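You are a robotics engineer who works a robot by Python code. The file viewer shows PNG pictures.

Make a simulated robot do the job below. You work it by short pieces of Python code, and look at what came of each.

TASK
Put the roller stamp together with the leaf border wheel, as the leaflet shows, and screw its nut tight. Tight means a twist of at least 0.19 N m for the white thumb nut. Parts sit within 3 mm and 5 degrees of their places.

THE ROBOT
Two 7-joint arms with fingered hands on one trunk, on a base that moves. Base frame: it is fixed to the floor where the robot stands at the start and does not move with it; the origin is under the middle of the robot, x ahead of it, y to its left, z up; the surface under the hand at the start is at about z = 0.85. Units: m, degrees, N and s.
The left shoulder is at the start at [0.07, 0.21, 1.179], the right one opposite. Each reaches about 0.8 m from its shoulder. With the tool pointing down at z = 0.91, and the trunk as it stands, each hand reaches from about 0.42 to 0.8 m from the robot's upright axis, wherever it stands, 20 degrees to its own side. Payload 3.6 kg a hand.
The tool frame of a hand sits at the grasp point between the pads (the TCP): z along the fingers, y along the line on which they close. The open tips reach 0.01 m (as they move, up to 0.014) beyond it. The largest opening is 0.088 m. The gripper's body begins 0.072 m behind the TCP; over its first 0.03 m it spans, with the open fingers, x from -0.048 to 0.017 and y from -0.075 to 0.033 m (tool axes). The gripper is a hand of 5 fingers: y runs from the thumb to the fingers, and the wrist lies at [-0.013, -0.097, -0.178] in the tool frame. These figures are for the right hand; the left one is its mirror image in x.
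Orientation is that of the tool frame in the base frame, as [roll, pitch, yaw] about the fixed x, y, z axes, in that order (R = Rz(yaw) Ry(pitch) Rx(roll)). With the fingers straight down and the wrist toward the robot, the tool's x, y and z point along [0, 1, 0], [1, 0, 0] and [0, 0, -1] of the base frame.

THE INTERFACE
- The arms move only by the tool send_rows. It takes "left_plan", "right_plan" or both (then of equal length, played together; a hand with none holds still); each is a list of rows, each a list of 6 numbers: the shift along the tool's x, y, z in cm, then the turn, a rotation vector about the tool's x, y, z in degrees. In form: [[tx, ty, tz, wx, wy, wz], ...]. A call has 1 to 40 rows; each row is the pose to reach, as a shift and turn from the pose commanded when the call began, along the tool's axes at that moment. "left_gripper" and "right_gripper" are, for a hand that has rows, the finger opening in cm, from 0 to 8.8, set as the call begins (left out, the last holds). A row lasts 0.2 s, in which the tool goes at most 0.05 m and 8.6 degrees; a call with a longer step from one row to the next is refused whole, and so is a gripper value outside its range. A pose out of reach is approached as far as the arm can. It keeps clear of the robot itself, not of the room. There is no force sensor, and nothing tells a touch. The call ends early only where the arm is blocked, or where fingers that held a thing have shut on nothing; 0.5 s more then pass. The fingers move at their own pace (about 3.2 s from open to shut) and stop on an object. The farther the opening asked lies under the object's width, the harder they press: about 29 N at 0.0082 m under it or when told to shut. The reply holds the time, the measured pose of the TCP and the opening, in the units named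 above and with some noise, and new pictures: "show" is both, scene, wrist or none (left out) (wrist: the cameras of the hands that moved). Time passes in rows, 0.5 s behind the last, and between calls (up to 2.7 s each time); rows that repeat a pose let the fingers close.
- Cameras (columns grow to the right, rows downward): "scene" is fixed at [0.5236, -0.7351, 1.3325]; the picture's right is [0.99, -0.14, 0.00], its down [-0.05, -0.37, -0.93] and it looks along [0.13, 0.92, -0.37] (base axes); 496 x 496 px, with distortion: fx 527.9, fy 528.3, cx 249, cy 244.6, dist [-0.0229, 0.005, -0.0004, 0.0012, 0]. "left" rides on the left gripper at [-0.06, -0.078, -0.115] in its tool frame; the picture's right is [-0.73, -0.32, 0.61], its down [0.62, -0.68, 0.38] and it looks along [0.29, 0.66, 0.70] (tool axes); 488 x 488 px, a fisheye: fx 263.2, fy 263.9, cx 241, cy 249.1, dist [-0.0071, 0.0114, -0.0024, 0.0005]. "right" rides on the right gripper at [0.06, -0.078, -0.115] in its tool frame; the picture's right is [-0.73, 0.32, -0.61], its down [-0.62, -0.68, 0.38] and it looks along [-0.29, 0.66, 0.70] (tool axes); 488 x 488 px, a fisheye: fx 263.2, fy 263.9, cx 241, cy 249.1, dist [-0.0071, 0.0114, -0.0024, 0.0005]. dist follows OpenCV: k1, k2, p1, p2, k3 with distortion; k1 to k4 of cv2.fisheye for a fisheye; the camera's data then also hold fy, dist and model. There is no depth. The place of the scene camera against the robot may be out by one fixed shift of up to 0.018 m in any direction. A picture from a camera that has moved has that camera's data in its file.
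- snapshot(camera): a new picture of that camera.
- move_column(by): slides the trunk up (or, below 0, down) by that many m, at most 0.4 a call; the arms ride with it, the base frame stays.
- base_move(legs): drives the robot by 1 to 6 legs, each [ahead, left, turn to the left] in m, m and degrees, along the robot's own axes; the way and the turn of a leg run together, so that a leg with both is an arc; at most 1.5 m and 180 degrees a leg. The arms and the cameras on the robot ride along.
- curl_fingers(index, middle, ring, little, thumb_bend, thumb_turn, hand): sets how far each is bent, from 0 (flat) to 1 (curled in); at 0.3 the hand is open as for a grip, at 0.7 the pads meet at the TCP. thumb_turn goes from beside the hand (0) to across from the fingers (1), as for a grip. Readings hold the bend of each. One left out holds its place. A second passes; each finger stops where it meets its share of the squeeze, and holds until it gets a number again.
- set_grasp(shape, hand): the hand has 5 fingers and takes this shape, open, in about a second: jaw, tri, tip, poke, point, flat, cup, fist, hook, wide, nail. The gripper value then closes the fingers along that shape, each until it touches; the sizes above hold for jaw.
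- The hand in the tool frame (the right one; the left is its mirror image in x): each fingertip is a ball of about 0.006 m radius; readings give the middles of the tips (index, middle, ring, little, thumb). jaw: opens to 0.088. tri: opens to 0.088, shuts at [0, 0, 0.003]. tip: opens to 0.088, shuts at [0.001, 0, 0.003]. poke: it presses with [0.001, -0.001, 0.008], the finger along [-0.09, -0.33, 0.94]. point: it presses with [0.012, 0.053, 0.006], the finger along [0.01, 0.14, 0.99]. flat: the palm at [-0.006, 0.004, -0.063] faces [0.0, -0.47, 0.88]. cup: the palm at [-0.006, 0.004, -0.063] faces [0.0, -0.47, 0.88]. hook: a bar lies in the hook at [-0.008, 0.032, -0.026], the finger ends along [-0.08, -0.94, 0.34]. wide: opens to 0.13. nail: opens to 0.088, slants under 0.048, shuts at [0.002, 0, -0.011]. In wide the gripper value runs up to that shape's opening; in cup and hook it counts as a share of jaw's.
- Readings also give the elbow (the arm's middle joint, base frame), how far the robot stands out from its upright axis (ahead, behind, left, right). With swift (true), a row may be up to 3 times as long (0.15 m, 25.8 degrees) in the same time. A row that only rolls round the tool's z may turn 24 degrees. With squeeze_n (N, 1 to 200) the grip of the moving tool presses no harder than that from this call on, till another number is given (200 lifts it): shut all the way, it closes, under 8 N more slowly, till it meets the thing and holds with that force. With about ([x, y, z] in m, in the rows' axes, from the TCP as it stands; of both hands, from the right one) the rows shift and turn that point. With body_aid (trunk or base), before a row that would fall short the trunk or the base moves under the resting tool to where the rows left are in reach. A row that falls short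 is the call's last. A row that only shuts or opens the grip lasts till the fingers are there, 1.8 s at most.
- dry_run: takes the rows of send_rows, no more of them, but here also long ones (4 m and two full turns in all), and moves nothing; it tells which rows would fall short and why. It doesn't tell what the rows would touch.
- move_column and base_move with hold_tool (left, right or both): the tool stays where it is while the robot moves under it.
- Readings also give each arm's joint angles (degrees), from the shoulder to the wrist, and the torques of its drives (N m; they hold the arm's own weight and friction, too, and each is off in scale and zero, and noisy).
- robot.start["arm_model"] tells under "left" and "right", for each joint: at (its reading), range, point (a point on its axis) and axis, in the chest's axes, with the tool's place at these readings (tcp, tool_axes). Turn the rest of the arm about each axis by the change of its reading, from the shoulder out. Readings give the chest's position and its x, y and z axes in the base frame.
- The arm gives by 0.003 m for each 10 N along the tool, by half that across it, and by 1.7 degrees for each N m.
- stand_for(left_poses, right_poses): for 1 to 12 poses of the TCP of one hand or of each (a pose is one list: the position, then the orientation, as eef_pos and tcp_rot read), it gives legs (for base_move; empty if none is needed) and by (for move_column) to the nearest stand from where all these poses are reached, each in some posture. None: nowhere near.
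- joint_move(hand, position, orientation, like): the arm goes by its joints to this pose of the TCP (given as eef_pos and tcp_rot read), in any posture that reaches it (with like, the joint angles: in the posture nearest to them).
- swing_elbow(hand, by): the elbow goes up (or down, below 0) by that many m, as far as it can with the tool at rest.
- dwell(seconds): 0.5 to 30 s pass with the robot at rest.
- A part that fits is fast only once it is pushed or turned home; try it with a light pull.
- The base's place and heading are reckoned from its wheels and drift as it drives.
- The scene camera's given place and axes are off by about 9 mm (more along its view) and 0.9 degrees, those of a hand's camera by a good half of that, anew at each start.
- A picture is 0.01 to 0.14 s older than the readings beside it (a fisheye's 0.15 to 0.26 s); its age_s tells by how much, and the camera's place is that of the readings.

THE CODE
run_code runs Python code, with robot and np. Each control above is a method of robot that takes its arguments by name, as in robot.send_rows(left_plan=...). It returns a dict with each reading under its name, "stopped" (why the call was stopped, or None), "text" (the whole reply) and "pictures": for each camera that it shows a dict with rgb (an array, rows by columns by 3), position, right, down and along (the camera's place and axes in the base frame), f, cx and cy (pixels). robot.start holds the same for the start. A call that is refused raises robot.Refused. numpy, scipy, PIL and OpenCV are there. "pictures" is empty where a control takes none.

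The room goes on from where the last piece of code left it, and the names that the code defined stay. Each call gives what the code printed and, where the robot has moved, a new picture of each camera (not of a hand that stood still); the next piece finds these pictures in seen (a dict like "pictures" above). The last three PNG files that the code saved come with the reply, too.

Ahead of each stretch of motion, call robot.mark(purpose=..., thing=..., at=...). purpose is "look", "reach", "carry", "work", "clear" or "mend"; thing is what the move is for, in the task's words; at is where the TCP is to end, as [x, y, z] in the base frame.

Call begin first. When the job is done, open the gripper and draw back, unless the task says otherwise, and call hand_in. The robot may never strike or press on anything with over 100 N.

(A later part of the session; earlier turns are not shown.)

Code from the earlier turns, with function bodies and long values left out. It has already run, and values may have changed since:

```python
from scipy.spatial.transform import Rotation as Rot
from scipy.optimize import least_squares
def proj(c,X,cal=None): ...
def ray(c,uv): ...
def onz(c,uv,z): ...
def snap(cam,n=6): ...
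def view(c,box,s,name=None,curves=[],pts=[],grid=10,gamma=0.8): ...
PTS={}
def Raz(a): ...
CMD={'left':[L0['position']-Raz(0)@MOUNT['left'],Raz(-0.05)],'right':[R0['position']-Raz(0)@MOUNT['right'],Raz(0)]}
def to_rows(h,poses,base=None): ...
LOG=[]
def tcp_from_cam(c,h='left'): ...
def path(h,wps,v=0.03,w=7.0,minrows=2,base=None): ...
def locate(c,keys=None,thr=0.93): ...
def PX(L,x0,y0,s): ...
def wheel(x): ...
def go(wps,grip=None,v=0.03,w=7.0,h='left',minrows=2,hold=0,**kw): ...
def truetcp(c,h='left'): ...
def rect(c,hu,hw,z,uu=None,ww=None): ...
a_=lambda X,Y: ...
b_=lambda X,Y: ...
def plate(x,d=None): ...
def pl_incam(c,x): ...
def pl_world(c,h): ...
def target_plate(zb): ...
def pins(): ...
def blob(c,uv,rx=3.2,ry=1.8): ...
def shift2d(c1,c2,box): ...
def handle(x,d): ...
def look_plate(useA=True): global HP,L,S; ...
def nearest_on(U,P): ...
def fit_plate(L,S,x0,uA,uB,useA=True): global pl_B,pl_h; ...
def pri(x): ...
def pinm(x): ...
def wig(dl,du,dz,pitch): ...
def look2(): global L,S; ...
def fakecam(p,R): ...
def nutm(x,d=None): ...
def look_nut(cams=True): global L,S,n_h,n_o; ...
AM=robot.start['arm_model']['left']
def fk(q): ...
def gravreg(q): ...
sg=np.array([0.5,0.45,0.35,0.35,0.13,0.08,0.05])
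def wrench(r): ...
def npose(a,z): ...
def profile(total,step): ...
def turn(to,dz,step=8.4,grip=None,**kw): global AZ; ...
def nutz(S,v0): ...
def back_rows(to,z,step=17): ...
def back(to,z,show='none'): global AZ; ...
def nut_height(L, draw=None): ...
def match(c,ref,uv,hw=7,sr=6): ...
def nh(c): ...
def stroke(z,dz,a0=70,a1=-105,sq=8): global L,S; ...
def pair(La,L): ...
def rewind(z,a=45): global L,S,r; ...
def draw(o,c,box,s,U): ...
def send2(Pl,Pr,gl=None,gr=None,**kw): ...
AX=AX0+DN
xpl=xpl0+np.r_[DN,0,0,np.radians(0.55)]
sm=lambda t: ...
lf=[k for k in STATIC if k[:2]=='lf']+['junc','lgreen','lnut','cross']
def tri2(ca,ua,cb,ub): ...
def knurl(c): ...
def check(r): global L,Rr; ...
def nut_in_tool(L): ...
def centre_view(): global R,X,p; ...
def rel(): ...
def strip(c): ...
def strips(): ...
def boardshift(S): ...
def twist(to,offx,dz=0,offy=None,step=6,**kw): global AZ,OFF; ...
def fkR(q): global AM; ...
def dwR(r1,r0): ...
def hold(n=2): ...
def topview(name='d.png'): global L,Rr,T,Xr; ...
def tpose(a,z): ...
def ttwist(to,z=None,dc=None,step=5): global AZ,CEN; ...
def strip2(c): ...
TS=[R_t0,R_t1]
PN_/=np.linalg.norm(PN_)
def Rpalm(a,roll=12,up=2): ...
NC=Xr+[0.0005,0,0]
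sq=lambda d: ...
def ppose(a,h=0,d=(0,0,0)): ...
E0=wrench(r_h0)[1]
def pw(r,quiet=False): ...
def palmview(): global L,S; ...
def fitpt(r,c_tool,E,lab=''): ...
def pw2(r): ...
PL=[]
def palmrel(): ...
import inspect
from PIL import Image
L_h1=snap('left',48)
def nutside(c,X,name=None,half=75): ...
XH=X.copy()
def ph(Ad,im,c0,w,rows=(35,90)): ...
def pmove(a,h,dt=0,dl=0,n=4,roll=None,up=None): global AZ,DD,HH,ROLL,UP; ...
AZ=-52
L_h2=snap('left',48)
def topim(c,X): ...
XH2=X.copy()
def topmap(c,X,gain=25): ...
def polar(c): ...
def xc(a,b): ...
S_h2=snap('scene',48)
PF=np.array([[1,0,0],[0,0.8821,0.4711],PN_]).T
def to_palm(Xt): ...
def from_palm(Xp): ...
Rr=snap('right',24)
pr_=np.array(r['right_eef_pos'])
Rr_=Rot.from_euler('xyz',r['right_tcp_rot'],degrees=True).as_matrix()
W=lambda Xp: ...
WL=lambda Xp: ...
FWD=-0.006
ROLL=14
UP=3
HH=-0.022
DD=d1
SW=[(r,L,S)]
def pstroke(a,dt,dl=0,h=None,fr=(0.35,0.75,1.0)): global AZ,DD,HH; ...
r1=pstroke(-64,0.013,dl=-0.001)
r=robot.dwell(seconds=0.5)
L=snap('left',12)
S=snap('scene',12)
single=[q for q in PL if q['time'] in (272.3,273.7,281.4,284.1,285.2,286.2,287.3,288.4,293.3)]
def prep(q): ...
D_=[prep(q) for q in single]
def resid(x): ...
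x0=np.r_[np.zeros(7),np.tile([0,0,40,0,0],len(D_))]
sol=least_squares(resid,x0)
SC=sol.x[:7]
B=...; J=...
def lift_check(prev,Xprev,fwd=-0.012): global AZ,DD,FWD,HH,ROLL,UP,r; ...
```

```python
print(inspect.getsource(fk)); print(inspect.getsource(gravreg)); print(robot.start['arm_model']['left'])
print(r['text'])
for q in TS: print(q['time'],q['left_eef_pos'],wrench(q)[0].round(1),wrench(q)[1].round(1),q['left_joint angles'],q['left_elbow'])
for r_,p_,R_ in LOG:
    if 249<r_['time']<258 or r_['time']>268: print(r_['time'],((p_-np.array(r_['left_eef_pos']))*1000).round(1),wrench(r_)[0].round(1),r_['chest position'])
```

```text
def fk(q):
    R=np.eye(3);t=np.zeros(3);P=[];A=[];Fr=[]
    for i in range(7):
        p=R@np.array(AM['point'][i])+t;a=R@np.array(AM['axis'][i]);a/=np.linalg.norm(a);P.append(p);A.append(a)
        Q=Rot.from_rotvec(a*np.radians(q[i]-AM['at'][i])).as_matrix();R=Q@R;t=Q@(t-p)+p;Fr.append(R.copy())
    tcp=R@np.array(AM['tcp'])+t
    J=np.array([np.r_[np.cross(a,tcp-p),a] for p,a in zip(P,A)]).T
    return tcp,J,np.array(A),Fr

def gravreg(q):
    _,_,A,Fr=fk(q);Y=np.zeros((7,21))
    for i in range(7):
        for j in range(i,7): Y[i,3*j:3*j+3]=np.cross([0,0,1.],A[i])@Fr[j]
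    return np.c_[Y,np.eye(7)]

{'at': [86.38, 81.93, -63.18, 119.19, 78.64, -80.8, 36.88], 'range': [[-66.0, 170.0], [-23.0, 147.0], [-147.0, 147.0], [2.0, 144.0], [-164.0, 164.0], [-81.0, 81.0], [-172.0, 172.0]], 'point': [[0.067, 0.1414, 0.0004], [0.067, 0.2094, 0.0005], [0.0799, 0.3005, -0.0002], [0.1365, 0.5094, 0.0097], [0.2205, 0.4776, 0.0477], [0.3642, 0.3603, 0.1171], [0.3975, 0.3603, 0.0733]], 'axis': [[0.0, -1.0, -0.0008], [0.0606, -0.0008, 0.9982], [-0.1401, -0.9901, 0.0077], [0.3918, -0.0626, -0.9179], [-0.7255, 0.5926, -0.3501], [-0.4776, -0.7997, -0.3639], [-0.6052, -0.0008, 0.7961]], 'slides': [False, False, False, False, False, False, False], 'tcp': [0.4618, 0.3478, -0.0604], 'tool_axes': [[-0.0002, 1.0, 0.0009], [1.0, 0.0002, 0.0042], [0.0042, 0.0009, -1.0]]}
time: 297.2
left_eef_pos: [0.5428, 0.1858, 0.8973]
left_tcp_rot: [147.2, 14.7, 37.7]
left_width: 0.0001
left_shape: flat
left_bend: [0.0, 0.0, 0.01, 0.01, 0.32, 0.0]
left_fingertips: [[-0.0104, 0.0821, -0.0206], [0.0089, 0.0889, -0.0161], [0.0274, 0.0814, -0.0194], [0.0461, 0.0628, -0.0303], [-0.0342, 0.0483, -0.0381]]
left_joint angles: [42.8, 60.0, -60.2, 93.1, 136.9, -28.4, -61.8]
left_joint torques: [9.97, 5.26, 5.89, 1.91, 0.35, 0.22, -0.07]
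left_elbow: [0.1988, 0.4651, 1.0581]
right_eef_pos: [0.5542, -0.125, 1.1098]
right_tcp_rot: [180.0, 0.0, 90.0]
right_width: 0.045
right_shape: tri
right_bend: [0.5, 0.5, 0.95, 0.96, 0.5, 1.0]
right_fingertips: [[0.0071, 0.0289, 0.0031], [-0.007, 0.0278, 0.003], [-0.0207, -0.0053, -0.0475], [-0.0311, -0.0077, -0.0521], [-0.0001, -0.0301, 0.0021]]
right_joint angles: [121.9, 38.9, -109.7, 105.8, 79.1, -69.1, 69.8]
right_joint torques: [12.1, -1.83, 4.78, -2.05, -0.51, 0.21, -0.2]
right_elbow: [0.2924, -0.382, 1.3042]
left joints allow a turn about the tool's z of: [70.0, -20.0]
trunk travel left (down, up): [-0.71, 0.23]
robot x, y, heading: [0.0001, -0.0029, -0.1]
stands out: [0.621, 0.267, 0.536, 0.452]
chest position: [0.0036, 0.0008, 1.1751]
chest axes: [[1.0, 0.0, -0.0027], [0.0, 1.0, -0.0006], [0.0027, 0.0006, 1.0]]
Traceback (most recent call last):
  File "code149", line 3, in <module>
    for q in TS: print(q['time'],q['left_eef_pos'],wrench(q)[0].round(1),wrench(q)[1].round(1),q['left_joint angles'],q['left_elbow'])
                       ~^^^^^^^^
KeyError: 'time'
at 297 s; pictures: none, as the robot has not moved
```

```python
for r_,p_,R_ in LOG:
    if 243<r_['time']<258 or r_['time']>266: print(r_['time'],((p_-np.array(r_['left_eef_pos']))*1000).round(1),wrench(r_)[0][:3].round(1),wrench(r_)[1].round(1),r_['chest position'],r_['left_elbow'])
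byt={q['time']:q for q in PL}
DAT=[(byt[t],np.array(l)/1000,Rpalm(a,14,u)) for t,l,a,u in [(284.1,[-1,-6.6,-17.7],-53,4),(285.2,[-1.7,-8.3,-16.7],-58,4),(286.2,[-0.4,-9.4,-17],-63,4),(287.3,[-1.8,-7.7,-17.5],-67,4),(288.4,[-3.8,-6.4,-16.6],-71,4),(293.3,[-3,-6.1,-17.2],-52,3),(294.6,[-3.1,-6.1,-17.6],-64,3),(295.1,[-2.8,-6.1,-17.6],-64,3)]]
DAT+=[(r_,p_-np.array(r_['left_eef_pos']),R_) for r_,p_,R_ in LOG if 247<r_['time']<258 or r_['time']>266]
Y=[];Am=[]
for q,l,R_ in DAT:
    J=fk(q['left_joint angles'])[1]; e=wrench(q)[1]/(1+SC); Rm=Rot.from_euler('xyz',q['left_tcp_rot'],degrees=True).as_matrix()
    w=np.r_[[1/0.0007]*3,[1/np.radians(0.2)]*3]; Y.append(np.r_[l,Rot.from_matrix(R_@Rm.T).as_rotvec()]*w); Am.append(np.c_[J*e,np.eye(6)*(q['time']>283)]*w[:,None])
Y=np.concatenate(Y);Am=np.concatenate(Am); co=np.linalg.lstsq(Am,Y,rcond=None)[0]; print('k',(1/co[:7]).round(0),'offset',(co[7:10]*1000).round(1),np.degrees(co[10:]).round(2),'rms',np.std(Y-Am@co))
CJ=np.clip(co[:7],0,None)
def ikp(p,R,q0,chz,ez=None):
    T=np.array(AM['tool_axes']).T
    def f(q):
        tcp,J,A,Fr=fk(q); o=[(tcp+[0.002,0,chz]-p)*1000,Rot.from_matrix(Fr[-1]@T@R.T).as_rotvec()*300,(q-q0)*1e-3]
        if ez is not None: o.append([q[0]-ez])
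        return np.concatenate(o)
    lo,hi=np.array(AM['range']).T; s=least_squares(f,q0,bounds=(lo,hi)); return s.x,s.cost
for chz in (1.175,1.28,1.38):
  for q1 in (42,60,80,100):
    p,R=ppose(-60,-0.005); q,cst=ikp(p,R,np.array(r['left_joint angles']),chz,q1)
    J=fk(q)[1]; Jc=J[:3]+np.cross(J[3:].T,NC+[0.01,0.005,0]-p).T; F=Raz(-60)@np.array([-0.2,0.38,1])*0.94; tau=Jc.T@F; lag=J@(CJ*tau)
    print(chz,q.round(0),round(cst,2),'tau@65',(tau*65).round(1),'lag@65N',(lag[:3]*65000).round(1),np.linalg.norm(lag[:3]*65000).round(1))
```

```text
243.7 [-0.4  0.6 -0.4] [ 0.9 -0.9 -1.2] [ 0.8  0.7 -0.2  0.3 -0.1 -0.   0. ] [0.001, 0.0019, 1.1746] [0.2617, 0.4493, 1.2112]
248.0 [-0.4  0.5 -0.4] [ 0.9 -0.7 -1.2] [ 0.4  0.3  0.1  0.1 -0.  -0.1  0. ] [0.001, 0.0019, 1.1746] [0.2617, 0.4493, 1.2112]
250.1 [ 0.5  0.2 -1.6] [ 1.  -0.5 -0.3] [-0.2  0.6 -0.3  0.3  0.  -0.1  0. ] [0.0009, 0.0019, 1.1746] [0.2515, 0.457, 1.2058]
252.1 [  0.5   0.4 -12.7] [-3.5  3.6 22.8] [-9.6 -1.7 -7.9  0.6 -0.3 -1.7 -0.1] [-0.0026, -0.0002, 1.1738] [0.2545, 0.4557, 1.2029]
254.1 [  2.1   2.4 -20.8] [-2.3  4.4 38.2] [-17.4  -1.6 -14.2   2.   -0.5  -3.4  -0.4] [-0.0043, 0.001, 1.1738] [0.2543, 0.4546, 1.1997]
257.0 [  1.3   1.5 -20.9] [-1.6  5.1 38.1] [-16.9  -2.5 -14.7   2.   -1.4  -2.9  -0.4] [-0.004, 0.0007, 1.1737] [0.2576, 0.4558, 1.1825]
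267.5 [ 0.6  2.9 -0.6] [-0.8  1.1  0.5] [ 0.  -0.5 -0.1  0.1  0.   0.1  0. ] [0.0028, 0.0022, 1.1733] [0.2194, 0.4528, 1.0563]
269.0 [ 0.7  0.6 -2.3] [0.3 0.7 1.3] [-0.3 -0.1 -0.9  0.1 -0.1 -0.   0. ] [0.0036, 0.0014, 1.1748] [0.2116, 0.451, 1.0438]
271.0 [ -0.3  -0.7 -10.2] [ 4.8  4.9 20.6] [-10.5  -2.3 -10.2  -2.3  -1.5  -1.3   0.1] [0.0012, 0.0, 1.1748] [0.2137, 0.4481, 1.042]
278.1 [0.8 2.  0.5] [-0.1  0.1 -0.7] [-0.   0.1  0.3  0.2  0.2  0.1 -0. ] [0.0049, -0.0002, 1.1748] [0.2014, 0.4695, 1.0657]
280.0 [ 0.   2.2 -2.2] [1.  1.  3.6] [-1.7 -0.6 -1.9 -0.6 -0.2 -0.2  0.1] [0.0046, -0.0004, 1.1749] [0.2019, 0.4548, 1.0425]
291.2 [0.6 0.5 2.3] [-0.8  0.7 -0.1] [-0.1 -0.7  0.3 -0.1  0.2 -0.  -0. ] [0.0034, 0.002, 1.173] [0.2021, 0.4639, 1.0574]
293.3 [ -3.   -6.1 -17.2] [11.4 11.5 40.6] [-22.   -4.8 -20.6  -3.2  -2.4  -3.    0.3] [-0.0026, -0.0002, 1.1748] [0.2089, 0.45, 1.0415]
297.2 [ 0.2 -1.1  2.7] [-0.  -0.1 -0.6] [-0.   0.1  0.3  0.   0.2  0.  -0. ] [0.0036, 0.0008, 1.1751] [0.1988, 0.4651, 1.0581]
k [ 703.  684. 1688. -458.  288. -138.   29.] offset [ 7.5 -0.4  1.6] [-0.05 -0.67 -0.45] rms 2.9095177842197533
1.175 [ 42.  55. -61.  84. 141. -38. -73.] 0.0 tau@65 [-29.4 -13.7 -26.8  -2.4  -5.   -2.6   0.5] lag@65N [-18.3 -11.2 -27. ] 34.5
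1.175 [ 59.  57. -86.  84. 164. -34. -88.] 0.68 tau@65 [-29.4 -14.5 -25.1   1.7  -4.6  -0.2   0.5] lag@65N [-18.6 -11.1 -26.6] 34.3
1.175 [ 62.  57. -90.  84. 164. -33. -87.] 190.42 tau@65 [-29.5 -14.5 -24.8   2.4  -4.4  -0.5   0.5] lag@65N [-18.4 -10.8 -26.6] 34.0
1.175 [ 65.  58. -93.  85. 164. -32. -85.] 715.55 tau@65 [-29.5 -14.4 -24.5   3.   -4.1  -0.7   0.5] lag@65N [-18.1 -10.4 -26.4] 33.7
1.28 [ 42.  45. -72.  63. 159. -42. -98.] 0.0 tau@65 [-29.3 -15.7 -22.7  -1.4  -5.6   1.3   0.5] lag@65N [-23.7 -14.2 -25.5] 37.6
1.28 [  45.   45.  -78.   63.  164.  -42. -100.] 114.49 tau@65 [-29.4 -15.9 -22.3  -0.2  -5.5   1.6   0.5] lag@65N [-23.7 -14.1 -25.5] 37.6
1.28 [ 47.  45. -80.  63. 164. -42. -99.] 589.62 tau@65 [-29.5 -15.9 -22.1   0.3  -5.4   1.5   0.5] lag@65N [-23.6 -14.  -25.7] 37.5
1.28 [ 49.  45. -82.  63. 164. -41. -98.] 1433.6 tau@65 [-29.6 -15.9 -22.    0.7  -5.2   1.3   0.5] lag@65N [-23.4 -13.9 -25.7] 37.5
1.38 [  42.   18.  -71.   11.  164.  -66. -115.] 8.61 tau@65 [-29.1 -17.5 -10.4   1.4  -7.2   3.9   0.5] lag@65N [-26.7 -17.4 -22.4] 39.0
1.38 [  43.   14.  -72.    2.  164.  -70. -116.] 155.15 tau@65 [-29.1 -17.5  -7.9   2.3  -7.4   4.    0.5] lag@65N [-26.5 -17.3 -22.1] 38.6
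1.38 [  44.   14.  -72.    2.  164.  -70. -116.] 682.87 tau@65 [-29.2 -17.5  -7.9   2.4  -7.3   3.9   0.5] lag@65N [-26.5 -17.2 -22.2] 38.6
1.38 [  44.   14.  -73.    2.  164.  -70. -116.] 1604.85 tau@65 [-29.3 -17.5  -7.9   2.5  -7.3   3.9   0.5] lag@65N [-26.5 -17.2 -22.4] 38.7
at 297 s; pictures: none, as the robot has not moved
```

```python
robot.mark(purpose='reach',thing='white thumb nut',at=[float(v) for v in CMD['left'][0]])
r=robot.curl_fingers(thumb_turn=0.3,thumb_bend=0.4,hand='left')
print(r['time'],r['left_shape'],r['left_bend']); print(to_palm(r['left_fingertips']).round(1))
L_v0=snap('left',24); locate(L_v0,lf,0.85); S_v0=snap('scene',48)
pl_,Rl_=truetcp(L_v0); tp=list(pl_+np.array(r['left_fingertips'])@Rl_.T)
view(L_v0,(80,150,300,370),4,'a.png',[],tp,gamma=0.5,grid=10)
view(S_v0,(140,205,235,280),10,'b.png',[],tp,gamma=0.45,grid=5)
```

```text
298.6 fingers [0.01, 0.0, 0.01, 0.01, 0.38, 0.27]
[[-15.1  87.1   4.1]
 [  2.9  97.    1.4]
 [ 21.4  88.8   2. ]
 [ 40.1  67.3   1.1]
 [-79.9  -6.2  41. ]]
located 17 ['lgreen', 'lnut'] [-0.3  1.  -0.1] [-0.06  0.01  0.04] rms 0.75
at 299 s; pictures: scene, left, a.png, b.png
```

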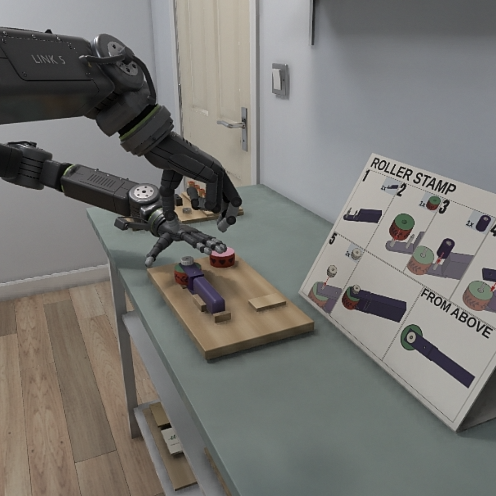

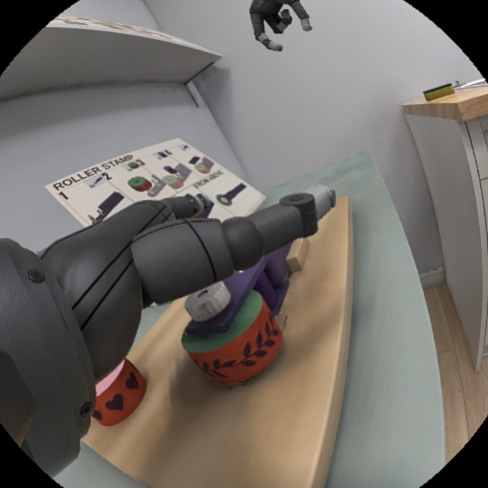

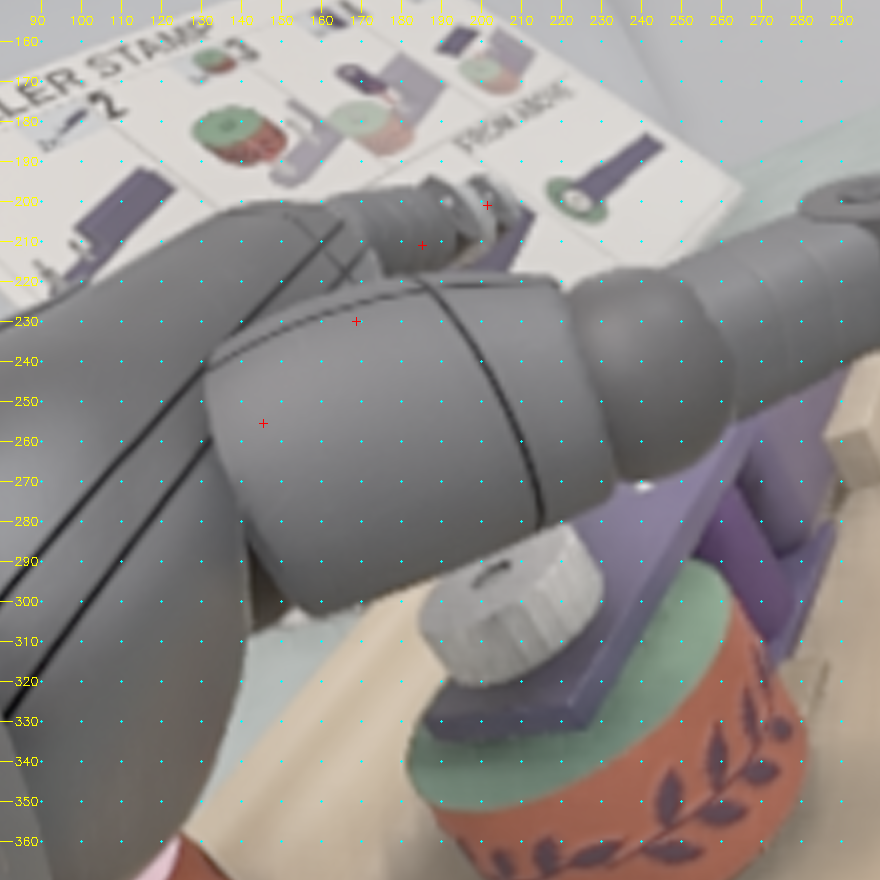

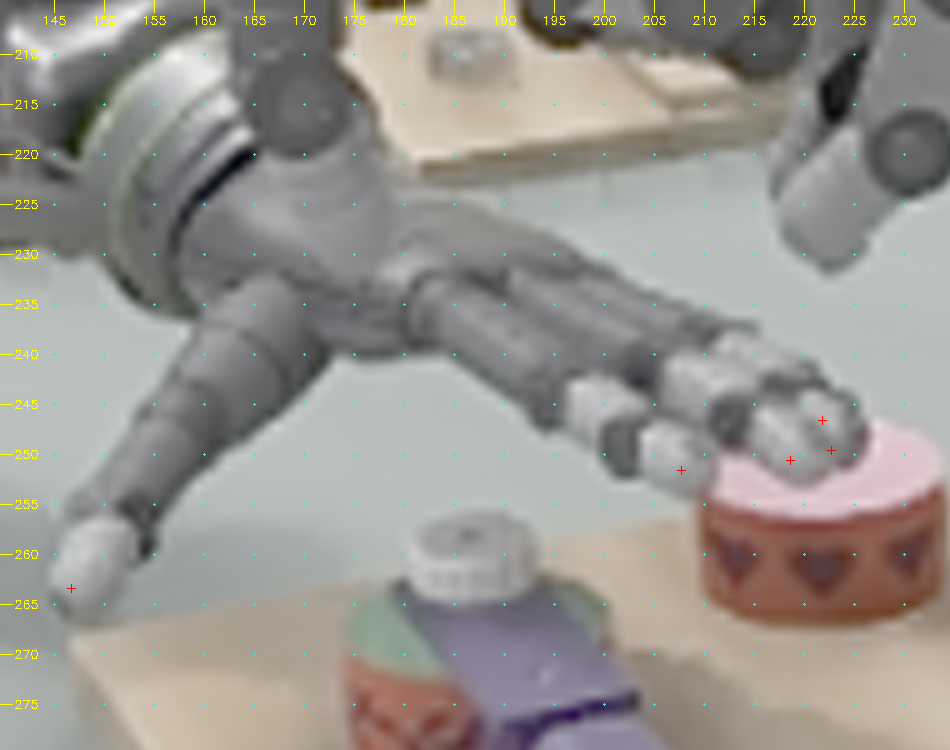

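```python
def palmray(c,uv,h='left'):
    t,v=ray(c,uv)
    if 'nu' in c: p,R=truetcp(c,h)
    else: p,R=tcp_from_cam(c,h)
    m=np.array([1,1,1] if h=='left' else [-1,1,1]); return to_palm(((t-p)@R)*m),((v@R)*m)@PF
def ball(c,U,h='left'):
    t,V=palmray(c,U,h); a=np.linalg.lstsq(V,np.ones(len(V)),rcond=None)[0]; ca=1/np.linalg.norm(a); return t,a*ca,np.sqrt(1-ca**2)
b1=ball(L_v0,PX([(580,283),(635,267),(680,281),(720,340),(735,400),(715,452),(670,478),(630,478)],80,150,4))
b2=ball(Rr,PX([(297,642),(268,680),(259,720),(272,765),(310,798),(360,808),(405,795)],180,160,4),'right')
for t,v,s_ in (b1,b2): print(t.round(1),round(s_,4),[(Rb,(t+v*Rb/s_).round(1)) for Rb in (7,7.5,8,8.5)])
# scene side view of right thumb: MCP, IP, CMC on plane lateral=-8
off=np.array([1.3,0.0])
def side(uv,lat=-8):
    t,v=ray(S_h2,np.array(uv)-off); tp=to_palm(((t-pr_)@Rr_)*[-1,1,1]); vp=((v@Rr_)*[-1,1,1])@PF; return (tp+vp*(lat-tp[0])/vp[0]).round(1)
for k,uv in dict(mcp=(166,190),ip=(169.3,214.8),ballback=(159.3,190),basefront=(182.3,174.5),bulge=(180,182),neck=(174,188.5),baseback=(163,169),heel=(157,166)).items(): print(k,side(uv))
t,V=palmray(L_v0,PX([(325,616),(440,578),(545,526),(615,490)],80,150,4)); print('lower silhouette rays',t.round(1),V.round(3))
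t,V=palmray(L_v0,PX([(230,335),(320,292),(420,276),(550,274)],80,150,4)); print('upper',V.round(3))
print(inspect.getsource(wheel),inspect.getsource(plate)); print({k:v.round(4) for k,v in PTS.items() if k[:2]!='lf'}); print(xpl,AX)
for k in ('WD','PD'): print(k,globals().get(k))
```

```text
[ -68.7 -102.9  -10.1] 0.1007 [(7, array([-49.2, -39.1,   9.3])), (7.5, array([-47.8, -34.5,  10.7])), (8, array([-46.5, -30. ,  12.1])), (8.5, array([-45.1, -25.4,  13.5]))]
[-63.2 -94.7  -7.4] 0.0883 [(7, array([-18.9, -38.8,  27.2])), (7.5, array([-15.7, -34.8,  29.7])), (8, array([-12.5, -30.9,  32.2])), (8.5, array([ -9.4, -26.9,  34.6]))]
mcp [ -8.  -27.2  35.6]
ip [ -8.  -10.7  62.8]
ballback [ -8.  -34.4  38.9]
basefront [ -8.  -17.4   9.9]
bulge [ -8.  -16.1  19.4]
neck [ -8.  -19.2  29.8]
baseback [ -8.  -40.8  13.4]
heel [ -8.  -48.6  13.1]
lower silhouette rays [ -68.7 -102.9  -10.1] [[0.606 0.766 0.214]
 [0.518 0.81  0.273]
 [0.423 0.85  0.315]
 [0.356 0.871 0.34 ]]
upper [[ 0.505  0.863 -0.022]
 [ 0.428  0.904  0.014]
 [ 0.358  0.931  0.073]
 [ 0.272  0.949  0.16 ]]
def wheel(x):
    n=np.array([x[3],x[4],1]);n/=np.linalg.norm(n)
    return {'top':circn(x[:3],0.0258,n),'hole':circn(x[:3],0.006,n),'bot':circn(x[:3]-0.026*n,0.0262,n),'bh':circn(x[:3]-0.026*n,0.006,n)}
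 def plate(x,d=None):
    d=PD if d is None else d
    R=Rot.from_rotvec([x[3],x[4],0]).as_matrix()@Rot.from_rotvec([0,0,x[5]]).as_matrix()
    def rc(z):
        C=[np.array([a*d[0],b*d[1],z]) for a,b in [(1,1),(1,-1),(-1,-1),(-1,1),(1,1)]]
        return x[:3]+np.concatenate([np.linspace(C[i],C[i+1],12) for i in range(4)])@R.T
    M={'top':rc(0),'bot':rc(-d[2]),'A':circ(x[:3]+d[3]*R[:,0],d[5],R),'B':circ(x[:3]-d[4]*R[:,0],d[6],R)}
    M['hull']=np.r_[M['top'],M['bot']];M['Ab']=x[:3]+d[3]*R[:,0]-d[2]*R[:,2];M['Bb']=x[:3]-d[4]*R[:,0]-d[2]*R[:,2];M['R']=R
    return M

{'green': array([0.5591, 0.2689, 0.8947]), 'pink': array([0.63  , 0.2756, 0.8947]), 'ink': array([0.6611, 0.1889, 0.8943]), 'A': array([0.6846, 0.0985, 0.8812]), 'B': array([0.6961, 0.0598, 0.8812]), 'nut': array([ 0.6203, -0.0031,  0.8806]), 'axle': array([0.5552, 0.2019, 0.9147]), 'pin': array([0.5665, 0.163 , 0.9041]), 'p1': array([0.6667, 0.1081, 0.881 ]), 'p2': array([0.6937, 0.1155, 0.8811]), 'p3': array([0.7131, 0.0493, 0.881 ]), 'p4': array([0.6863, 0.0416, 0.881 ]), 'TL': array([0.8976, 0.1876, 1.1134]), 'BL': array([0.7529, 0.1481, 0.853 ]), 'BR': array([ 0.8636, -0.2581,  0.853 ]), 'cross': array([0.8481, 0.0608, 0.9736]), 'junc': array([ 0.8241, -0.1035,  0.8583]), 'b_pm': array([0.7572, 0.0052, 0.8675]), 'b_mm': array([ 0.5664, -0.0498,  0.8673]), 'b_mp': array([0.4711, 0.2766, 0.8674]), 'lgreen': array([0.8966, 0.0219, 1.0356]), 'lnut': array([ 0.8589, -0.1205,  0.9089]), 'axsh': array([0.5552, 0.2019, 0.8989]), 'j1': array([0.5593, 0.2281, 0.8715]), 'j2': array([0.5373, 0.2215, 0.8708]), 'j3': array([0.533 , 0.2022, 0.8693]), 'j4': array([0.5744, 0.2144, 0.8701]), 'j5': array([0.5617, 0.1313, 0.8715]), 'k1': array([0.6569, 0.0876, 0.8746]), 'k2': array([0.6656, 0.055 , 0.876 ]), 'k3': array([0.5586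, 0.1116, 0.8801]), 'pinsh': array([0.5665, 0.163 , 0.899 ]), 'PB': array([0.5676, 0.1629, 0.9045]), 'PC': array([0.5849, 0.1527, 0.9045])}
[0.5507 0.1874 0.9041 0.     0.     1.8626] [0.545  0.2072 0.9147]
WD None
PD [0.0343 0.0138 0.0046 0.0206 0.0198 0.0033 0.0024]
at 299 s; pictures: none, as the robot has not moved
```

```python
fr_=[q for q,_,_ in LOG if q['time'] in (291.2,297.2)]+[r]
pm=np.mean([q['left_eef_pos'] for q in fr_],0); Rm=Rot.from_euler('xyz',np.mean([q['left_tcp_rot'] for q in fr_],0),degrees=True).as_matrix()
print('cmd-measured',(CMD['left'][0]-pm)*1000); CMD['left']=[pm,Rm]
Cm=np.array([-13,-30,-7.]); ax_=np.array([-45.5,-27,13])-Cm; ax_/=np.linalg.norm(ax_)
for U in ([(325,616),(440,578),(545,526),(615,490)],[(230,335),(320,292),(420,276),(550,274)]):
    t,V=palmray(L_v0,PX(U,80,150,4)); n=np.cross(V,ax_); n/=np.linalg.norm(n,axis=1)[:,None]; print((n@(t-Cm)).round(1),[np.linalg.lstsq(np.c_[ax_,-v],t-Cm,rcond=None)[0][0].round(1) for v in V])
Rx_=lambda d:Rot.from_rotvec([d,0,0],degrees=True).as_matrix(); Ry_=lambda d:Rot.from_rotvec([0,d,0],degrees=True).as_matrix()
N0=np.array([0.5432,0.2048,0.9162]); VROLL=45; VUP=3; NP=np.array([7.,-20,6])
def vpose(a,h=0,d=(0,0,0)):
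    R=Raz(a)@Rx_(-VUP)@Ry_(-VROLL)@Rx_(-28.1); return (N0+np.array(d)+[0,0,h]-R@from_palm(NP),R)
for a in (-50,-60,-75,-85):
    q,cst=ikp(*vpose(a,-0.02),np.array(r['left_joint angles']),1.175); print(a,q.round(0),round(cst,2))
P_=path('left',[vpose(-55,0.035),vpose(-55,-0.022),vpose(-80,-0.022)],0.03,7,2); print(len(P_)); print(robot.dry_run(left_plan=to_rows('left',P_))['text'][:600])
```

```text
cmd-measured [ 0.449  -0.6724  2.6169]
[13.6 12.4 10.   8.4] [np.float64(10.2), np.float64(20.3), np.float64(29.3), np.float64(35.3)]
[-10.5 -12.1 -11.4  -9.2] [np.float64(7.0), np.float64(15.6), np.float64(23.9), np.float64(33.9)]
-50 [ 43.  48. -62.  77. 148. -42. -50.] 0.0
-60 [ 46.  45. -63.  69. 147. -55. -52.] 0.0
-75 [ 52.  39. -65.  56. 145. -75. -57.] 0.0
-85 [ 66.  37. -94.  50. 164. -81. -68.] 24.93
16
every row is in reach
left fingertips at the last pose, as now bent (base frame): [[0.548, 0.097, 0.917], [0.564, 0.09, 0.907], [0.576, 0.099, 0.894], [0.585, 0.122, 0.88], [0.461, 0.178, 0.932]]
at 299 s; pictures: scene
```

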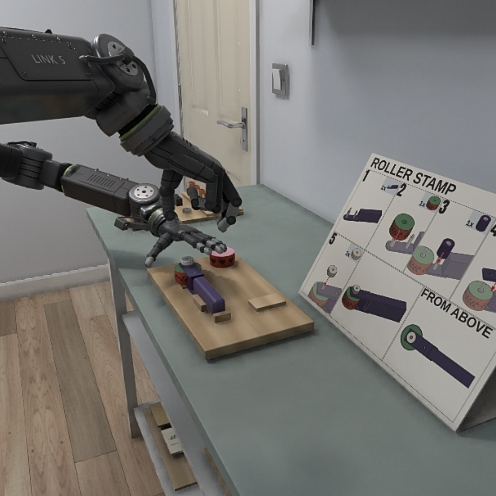

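```python
NP=np.array([8.,-20,6])
robot.mark(purpose='reach',thing='white thumb nut',at=[float(v) for v in vpose(-52,0.026)[0]])
r=go([vpose(-52,0.026)],v=0.014,show='none',squeeze_n=200); print(r['left_shape'])
r=robot.curl_fingers(thumb_turn=1.0,thumb_bend=0.85,hand='left')
print(r['time'],r['left_shape'],r['left_bend'],wrench(r)[0].round(1)); print(to_palm(r['left_fingertips']).round(1))
r_v1=r; L_v1=snap('left',24); locate(L_v1,lf,0.85); S_v1=snap('scene',48)
pl_,Rl_=truetcp(L_v1); tp=list(pl_+np.array(r['left_fingertips'])@Rl_.T)
M=nutm(np.r_[N0,0,0]); M2=nutm(np.r_[N0+[0,0,0.026],0,0]); W2=wheel(np.r_[N0[:2],0.8985+0.026,0,0])
view(L_v1,(40,170,300,430),4,'a.png',[M['top'],M2['top'],M2['bot'],W2['top']],tp,gamma=0.5,grid=10)
view(S_v1,(140,205,235,290),10,'b.png',[M['top'],M2['top'],M2['bot']],tp,gamma=0.45,grid=5)
```

```text
t 300.8 stopped None cmd [0.536  0.1389 0.9182] pos [0.5366, 0.1384, 0.9169] [147.5, 44.9, 35.0] w 0.1133
   tips [[-0.0077, 0.0793, -0.0189], [0.0089, 0.0889, -0.0161], [0.0274, 0.0814, -0.0194], [0.0461, 0.0628, -0.0303], [-0.0751, -0.03, -0.0323]] bend [0.0, 0.0, 0.01, 0.01, 0.4, 0.27]
   tq [11.47, 4.67, 5.46, 2.68, 0.39, 0.17, -0.05] q [44.9, 51.5, -58.7, 84.4, 142.2, -42.0, -40.2]
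fingers
302.3 fingers [0.0, 0.0, 0.01, 0.01, 0.81, 0.26] [-0.   0.2 -0.3  0.   0.  -0. ]
[[-13.7  87.2   3.4]
 [  2.9  97.    1.4]
 [ 21.4  88.8   2. ]
 [ 40.1  67.3   1.1]
 [-47.3  32.4  30.7]]
located 20 ['lgreen', 'cross'] [-0.3  1.2 -0.4] [-0.01  0.26  0.01] rms 0.08
at 302 s; pictures: scene, left, a.png, b.png
```

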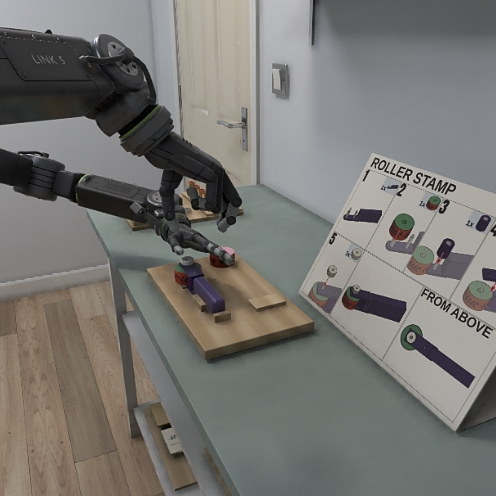

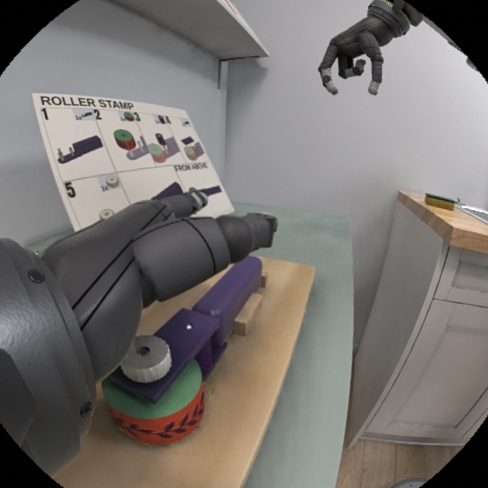

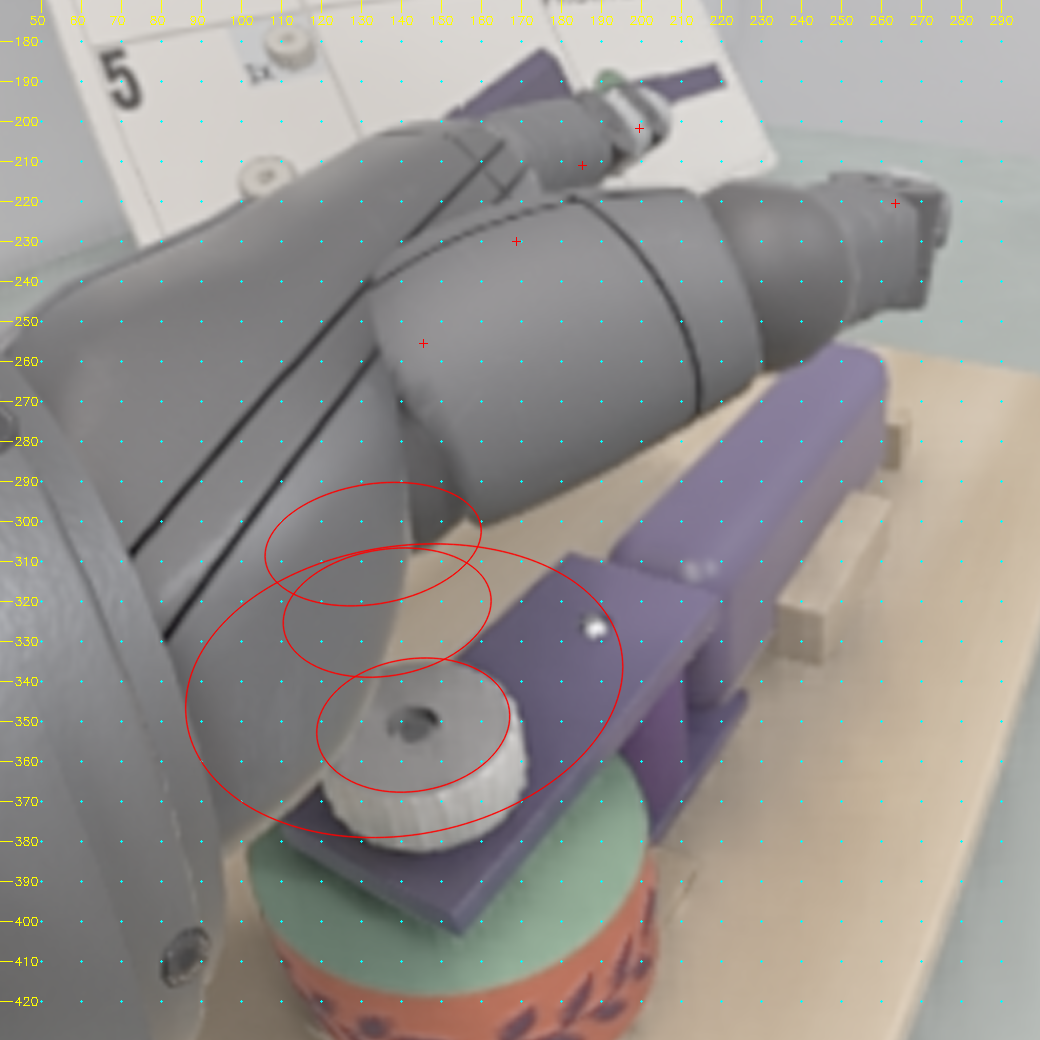

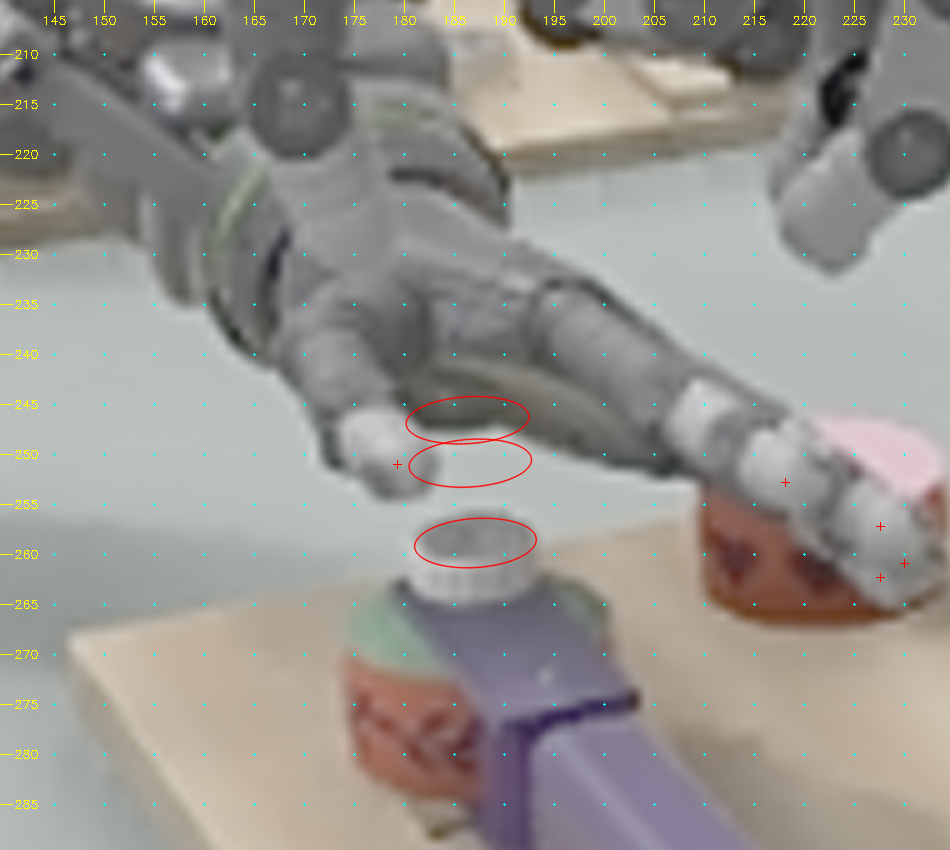

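```python
print(r['text'][-300:])
r=robot.curl_fingers(thumb_turn=1.0,hand='left')
print(r['time'],r['left_shape'],r['left_bend'],wrench(r)[0].round(1)); print(to_palm(r['left_fingertips']).round(1))
def vview(h,n=24):
    global L,S
    L=snap('left',n); locate(L,lf,0.85); S=snap('scene',32)
    pl_,Rl_=truetcp(L); tp=list(pl_+np.array(r['left_fingertips'])@Rl_.T); print('nut in palm coords',to_palm((N0-pl_)@Rl_).round(1))
    M=nutm(np.r_[N0,0,0]); M2=nutm(np.r_[N0+[0,0,h],0,0]); W2=wheel(np.r_[N0[:2],0.8985+h,0,0])
    view(L,(60,200,300,440),4,'a.png',[M['top'],M2['top'],M2['bot'],W2['top']],tp,gamma=0.5,grid=10)
    view(S,(145,215,240,300),10,'b.png',[M['top'],M2['top'],M2['bot']],tp,gamma=0.45,grid=5)
    print('scene',[shift2d(S_h2,S,b)[:2].round(2) for b in [(208,292,226,310),(172,274,190,286),(210,312,232,324),(246,292,288,312)]])
vview(0.026); L_v2=L; r_v2=r
```

```text
, 0.24, -0.13]
right_elbow: [0.296, -0.3801, 1.3029]
trunk travel left (down, up): [-0.71, 0.23]
robot x, y, heading: [0.0001, -0.0029, -0.1]
stands out: [0.63, 0.267, 0.509, 0.452]
chest position: [0.003, -0.0008, 1.1753]
chest axes: [[1.0, 0.0, -0.0029], [0.0, 1.0, -0.0005], [0.0029, 0.0005, 1.0]]
303.8 fingers [0.0, 0.0, 0.01, 0.01, 0.82, 0.26] [-0.   0.2 -0.4  0.   0.  -0.1]
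[[-13.7  87.2   3.4]
 [  2.9  97.    1.4]
 [ 21.4  88.8   2. ]
 [ 40.1  67.3   1.1]
 [-47.9  31.2  32.4]]
located 20 ['lgreen', 'cross'] [-0.3  1.3 -0.4] [-0.01  0.26  0.02] rms 0.08
nut in palm coords [ 26.1 -20.6  23.6]
scene [array([0.1 , 0.21]), array([-0.04,  0.01]), array([ 0.01, -0.  ]), array([ 0.03, -0.  ])]
at 304 s; pictures: scene, a.png, b.png
```

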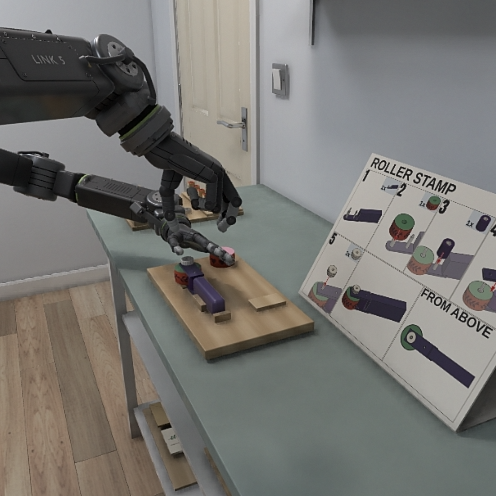

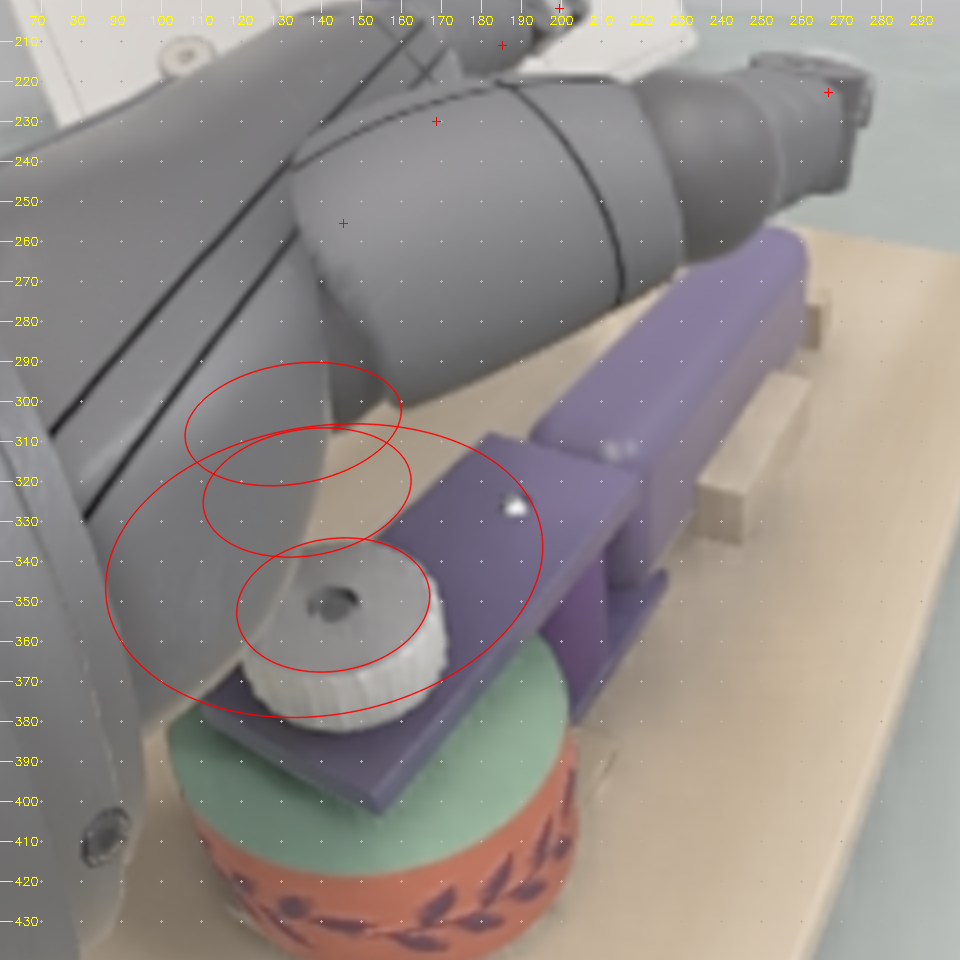

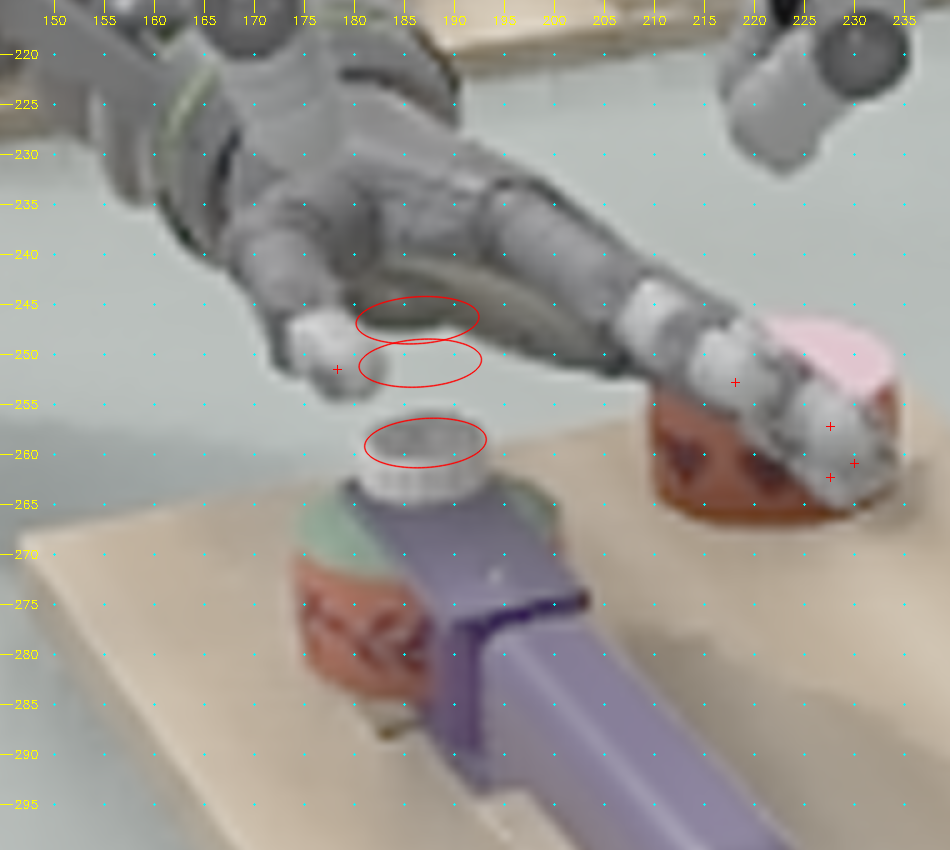

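```python
r=robot.set_grasp(shape='wide',hand='left')
print(r['time'],r['left_shape'],r['left_bend'],wrench(r)[0].round(1)); print(to_palm(r['left_fingertips']).round(1))
if r['left_bend'][5]>0.9:
    r=robot.curl_fingers(index=0,middle=0,ring=0,little=0,thumb_bend=0.8,hand='left')
    print(r['time'],r['left_shape'],r['left_bend'],wrench(r)[0].round(1)); print(to_palm(r['left_fingertips']).round(1))
vview(0.026); L_v2=L; r_v2=r
```

```text
304.7 wide [0.12, 0.14, 0.11, 0.0, 0.0, 0.89] [ 0.2  0.1 -0.4  0.  -0.  -0.1]
[[-12.1  83.   11.7]
 [  3.4  85.5  13. ]
 [ 17.1  83.9  11.4]
 [ 32.7  69.3  -1.5]
 [ -9.2 -39.5  81.2]]
located 20 ['lgreen', 'cross'] [-0.3  1.2 -0.5] [-0.01  0.24  0.02] rms 0.07
nut in palm coords [ 26.  -20.7  23.6]
scene [array([0.09, 0.14]), array([-0.05,  0.05]), array([ 0.02, -0.01]), array([ 0.02, -0.01])]
at 305 s; pictures: scene, left, a.png, b.png
```

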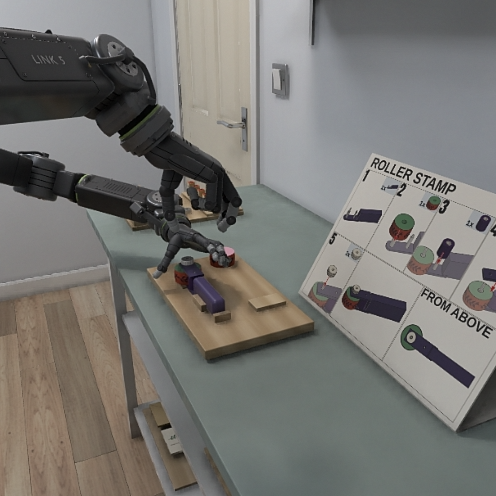

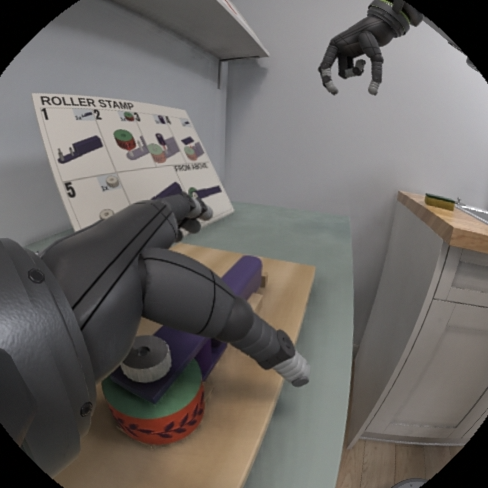

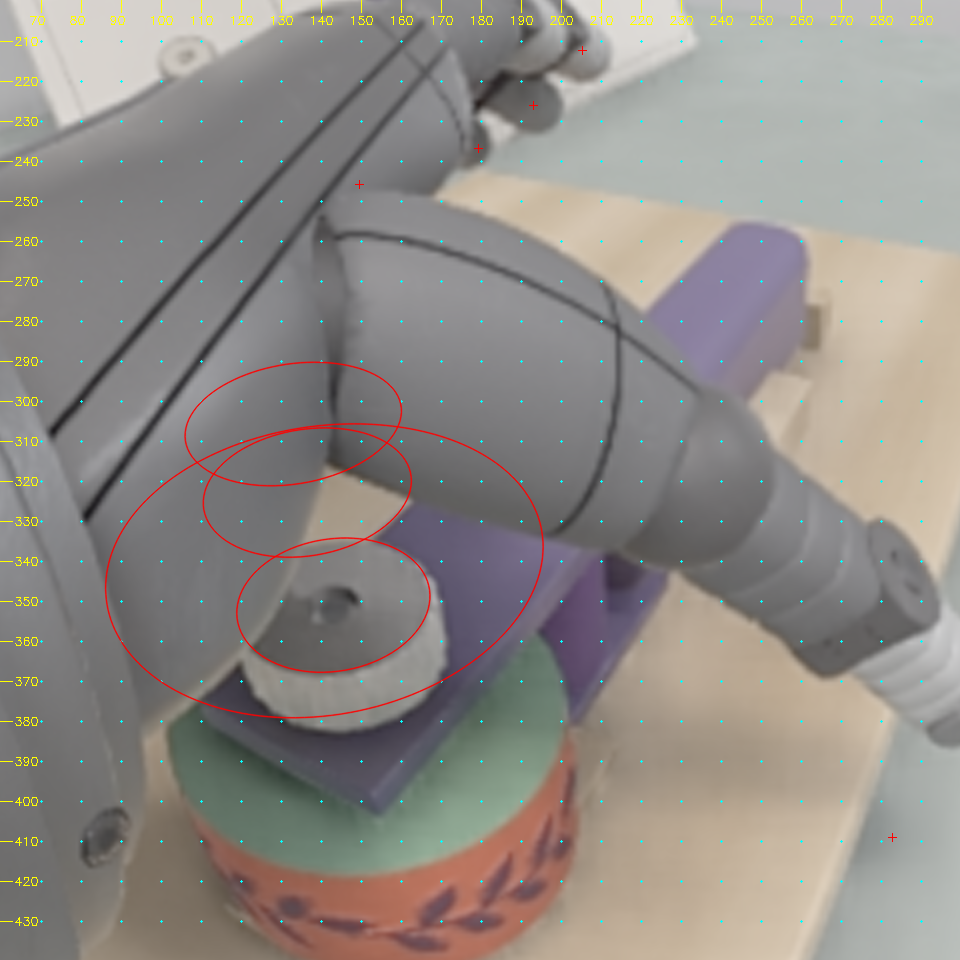

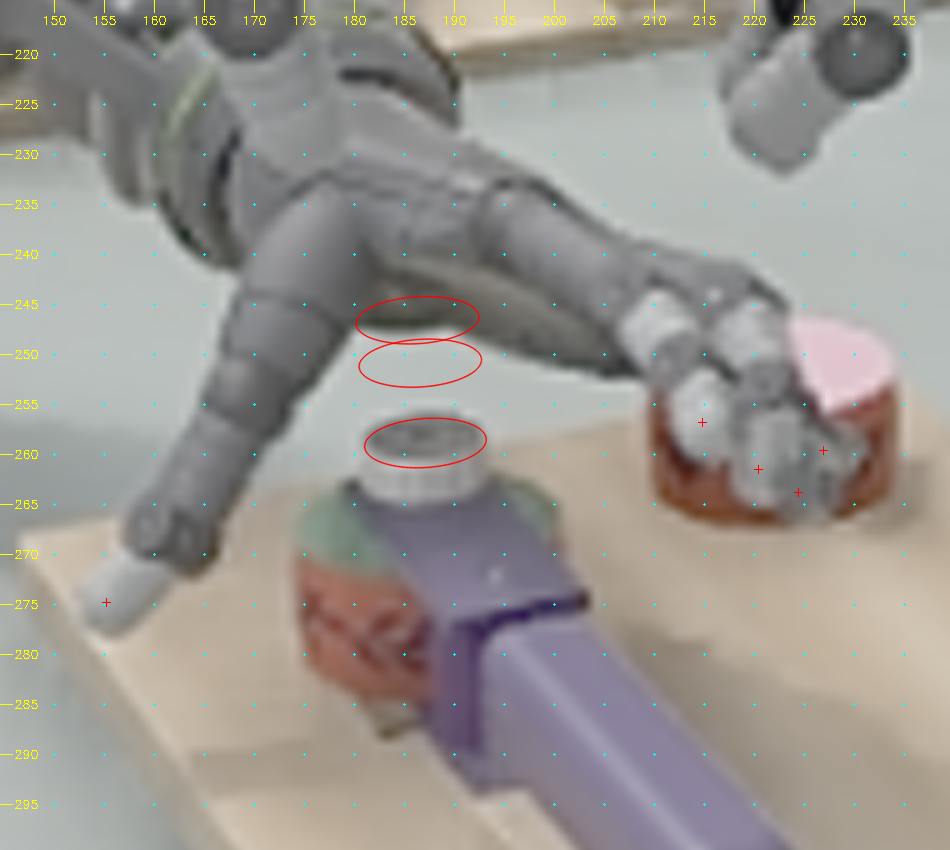

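```python
r=robot.curl_fingers(index=0,middle=0,ring=0,little=0,thumb_bend=0.8,thumb_turn=1.0,hand='left')
print(r['time'],r['left_shape'],r['left_bend'],wrench(r)[0].round(1)); print(to_palm(r['left_fingertips']).round(1))
vview(0.026); L_v2=L; r_v2=r
```

```text
306.2 fingers [0.0, 0.02, 0.0, 0.0, 0.75, 0.96] [-0.1  0.  -0.3  0.   0.  -0. ]
[[-16.   88.1   1.7]
 [  3.3  96.9   3. ]
 [ 20.9  88.6   1.2]
 [ 39.3  67.3   0.4]
 [ -6.3  25.5  60.9]]
located 19 ['lgreen', 'cross'] [-0.2  1.2 -0.5] [-0.01  0.25  0.01] rms 0.06
nut in palm coords [ 26.  -20.8  23.6]
scene [array([0.08, 0.14]), array([0.01, 0.2 ]), array([ 0.01, -0.01]), array([ 0.03, -0.  ])]
at 306 s; pictures: scene, left, a.png, b.png
```

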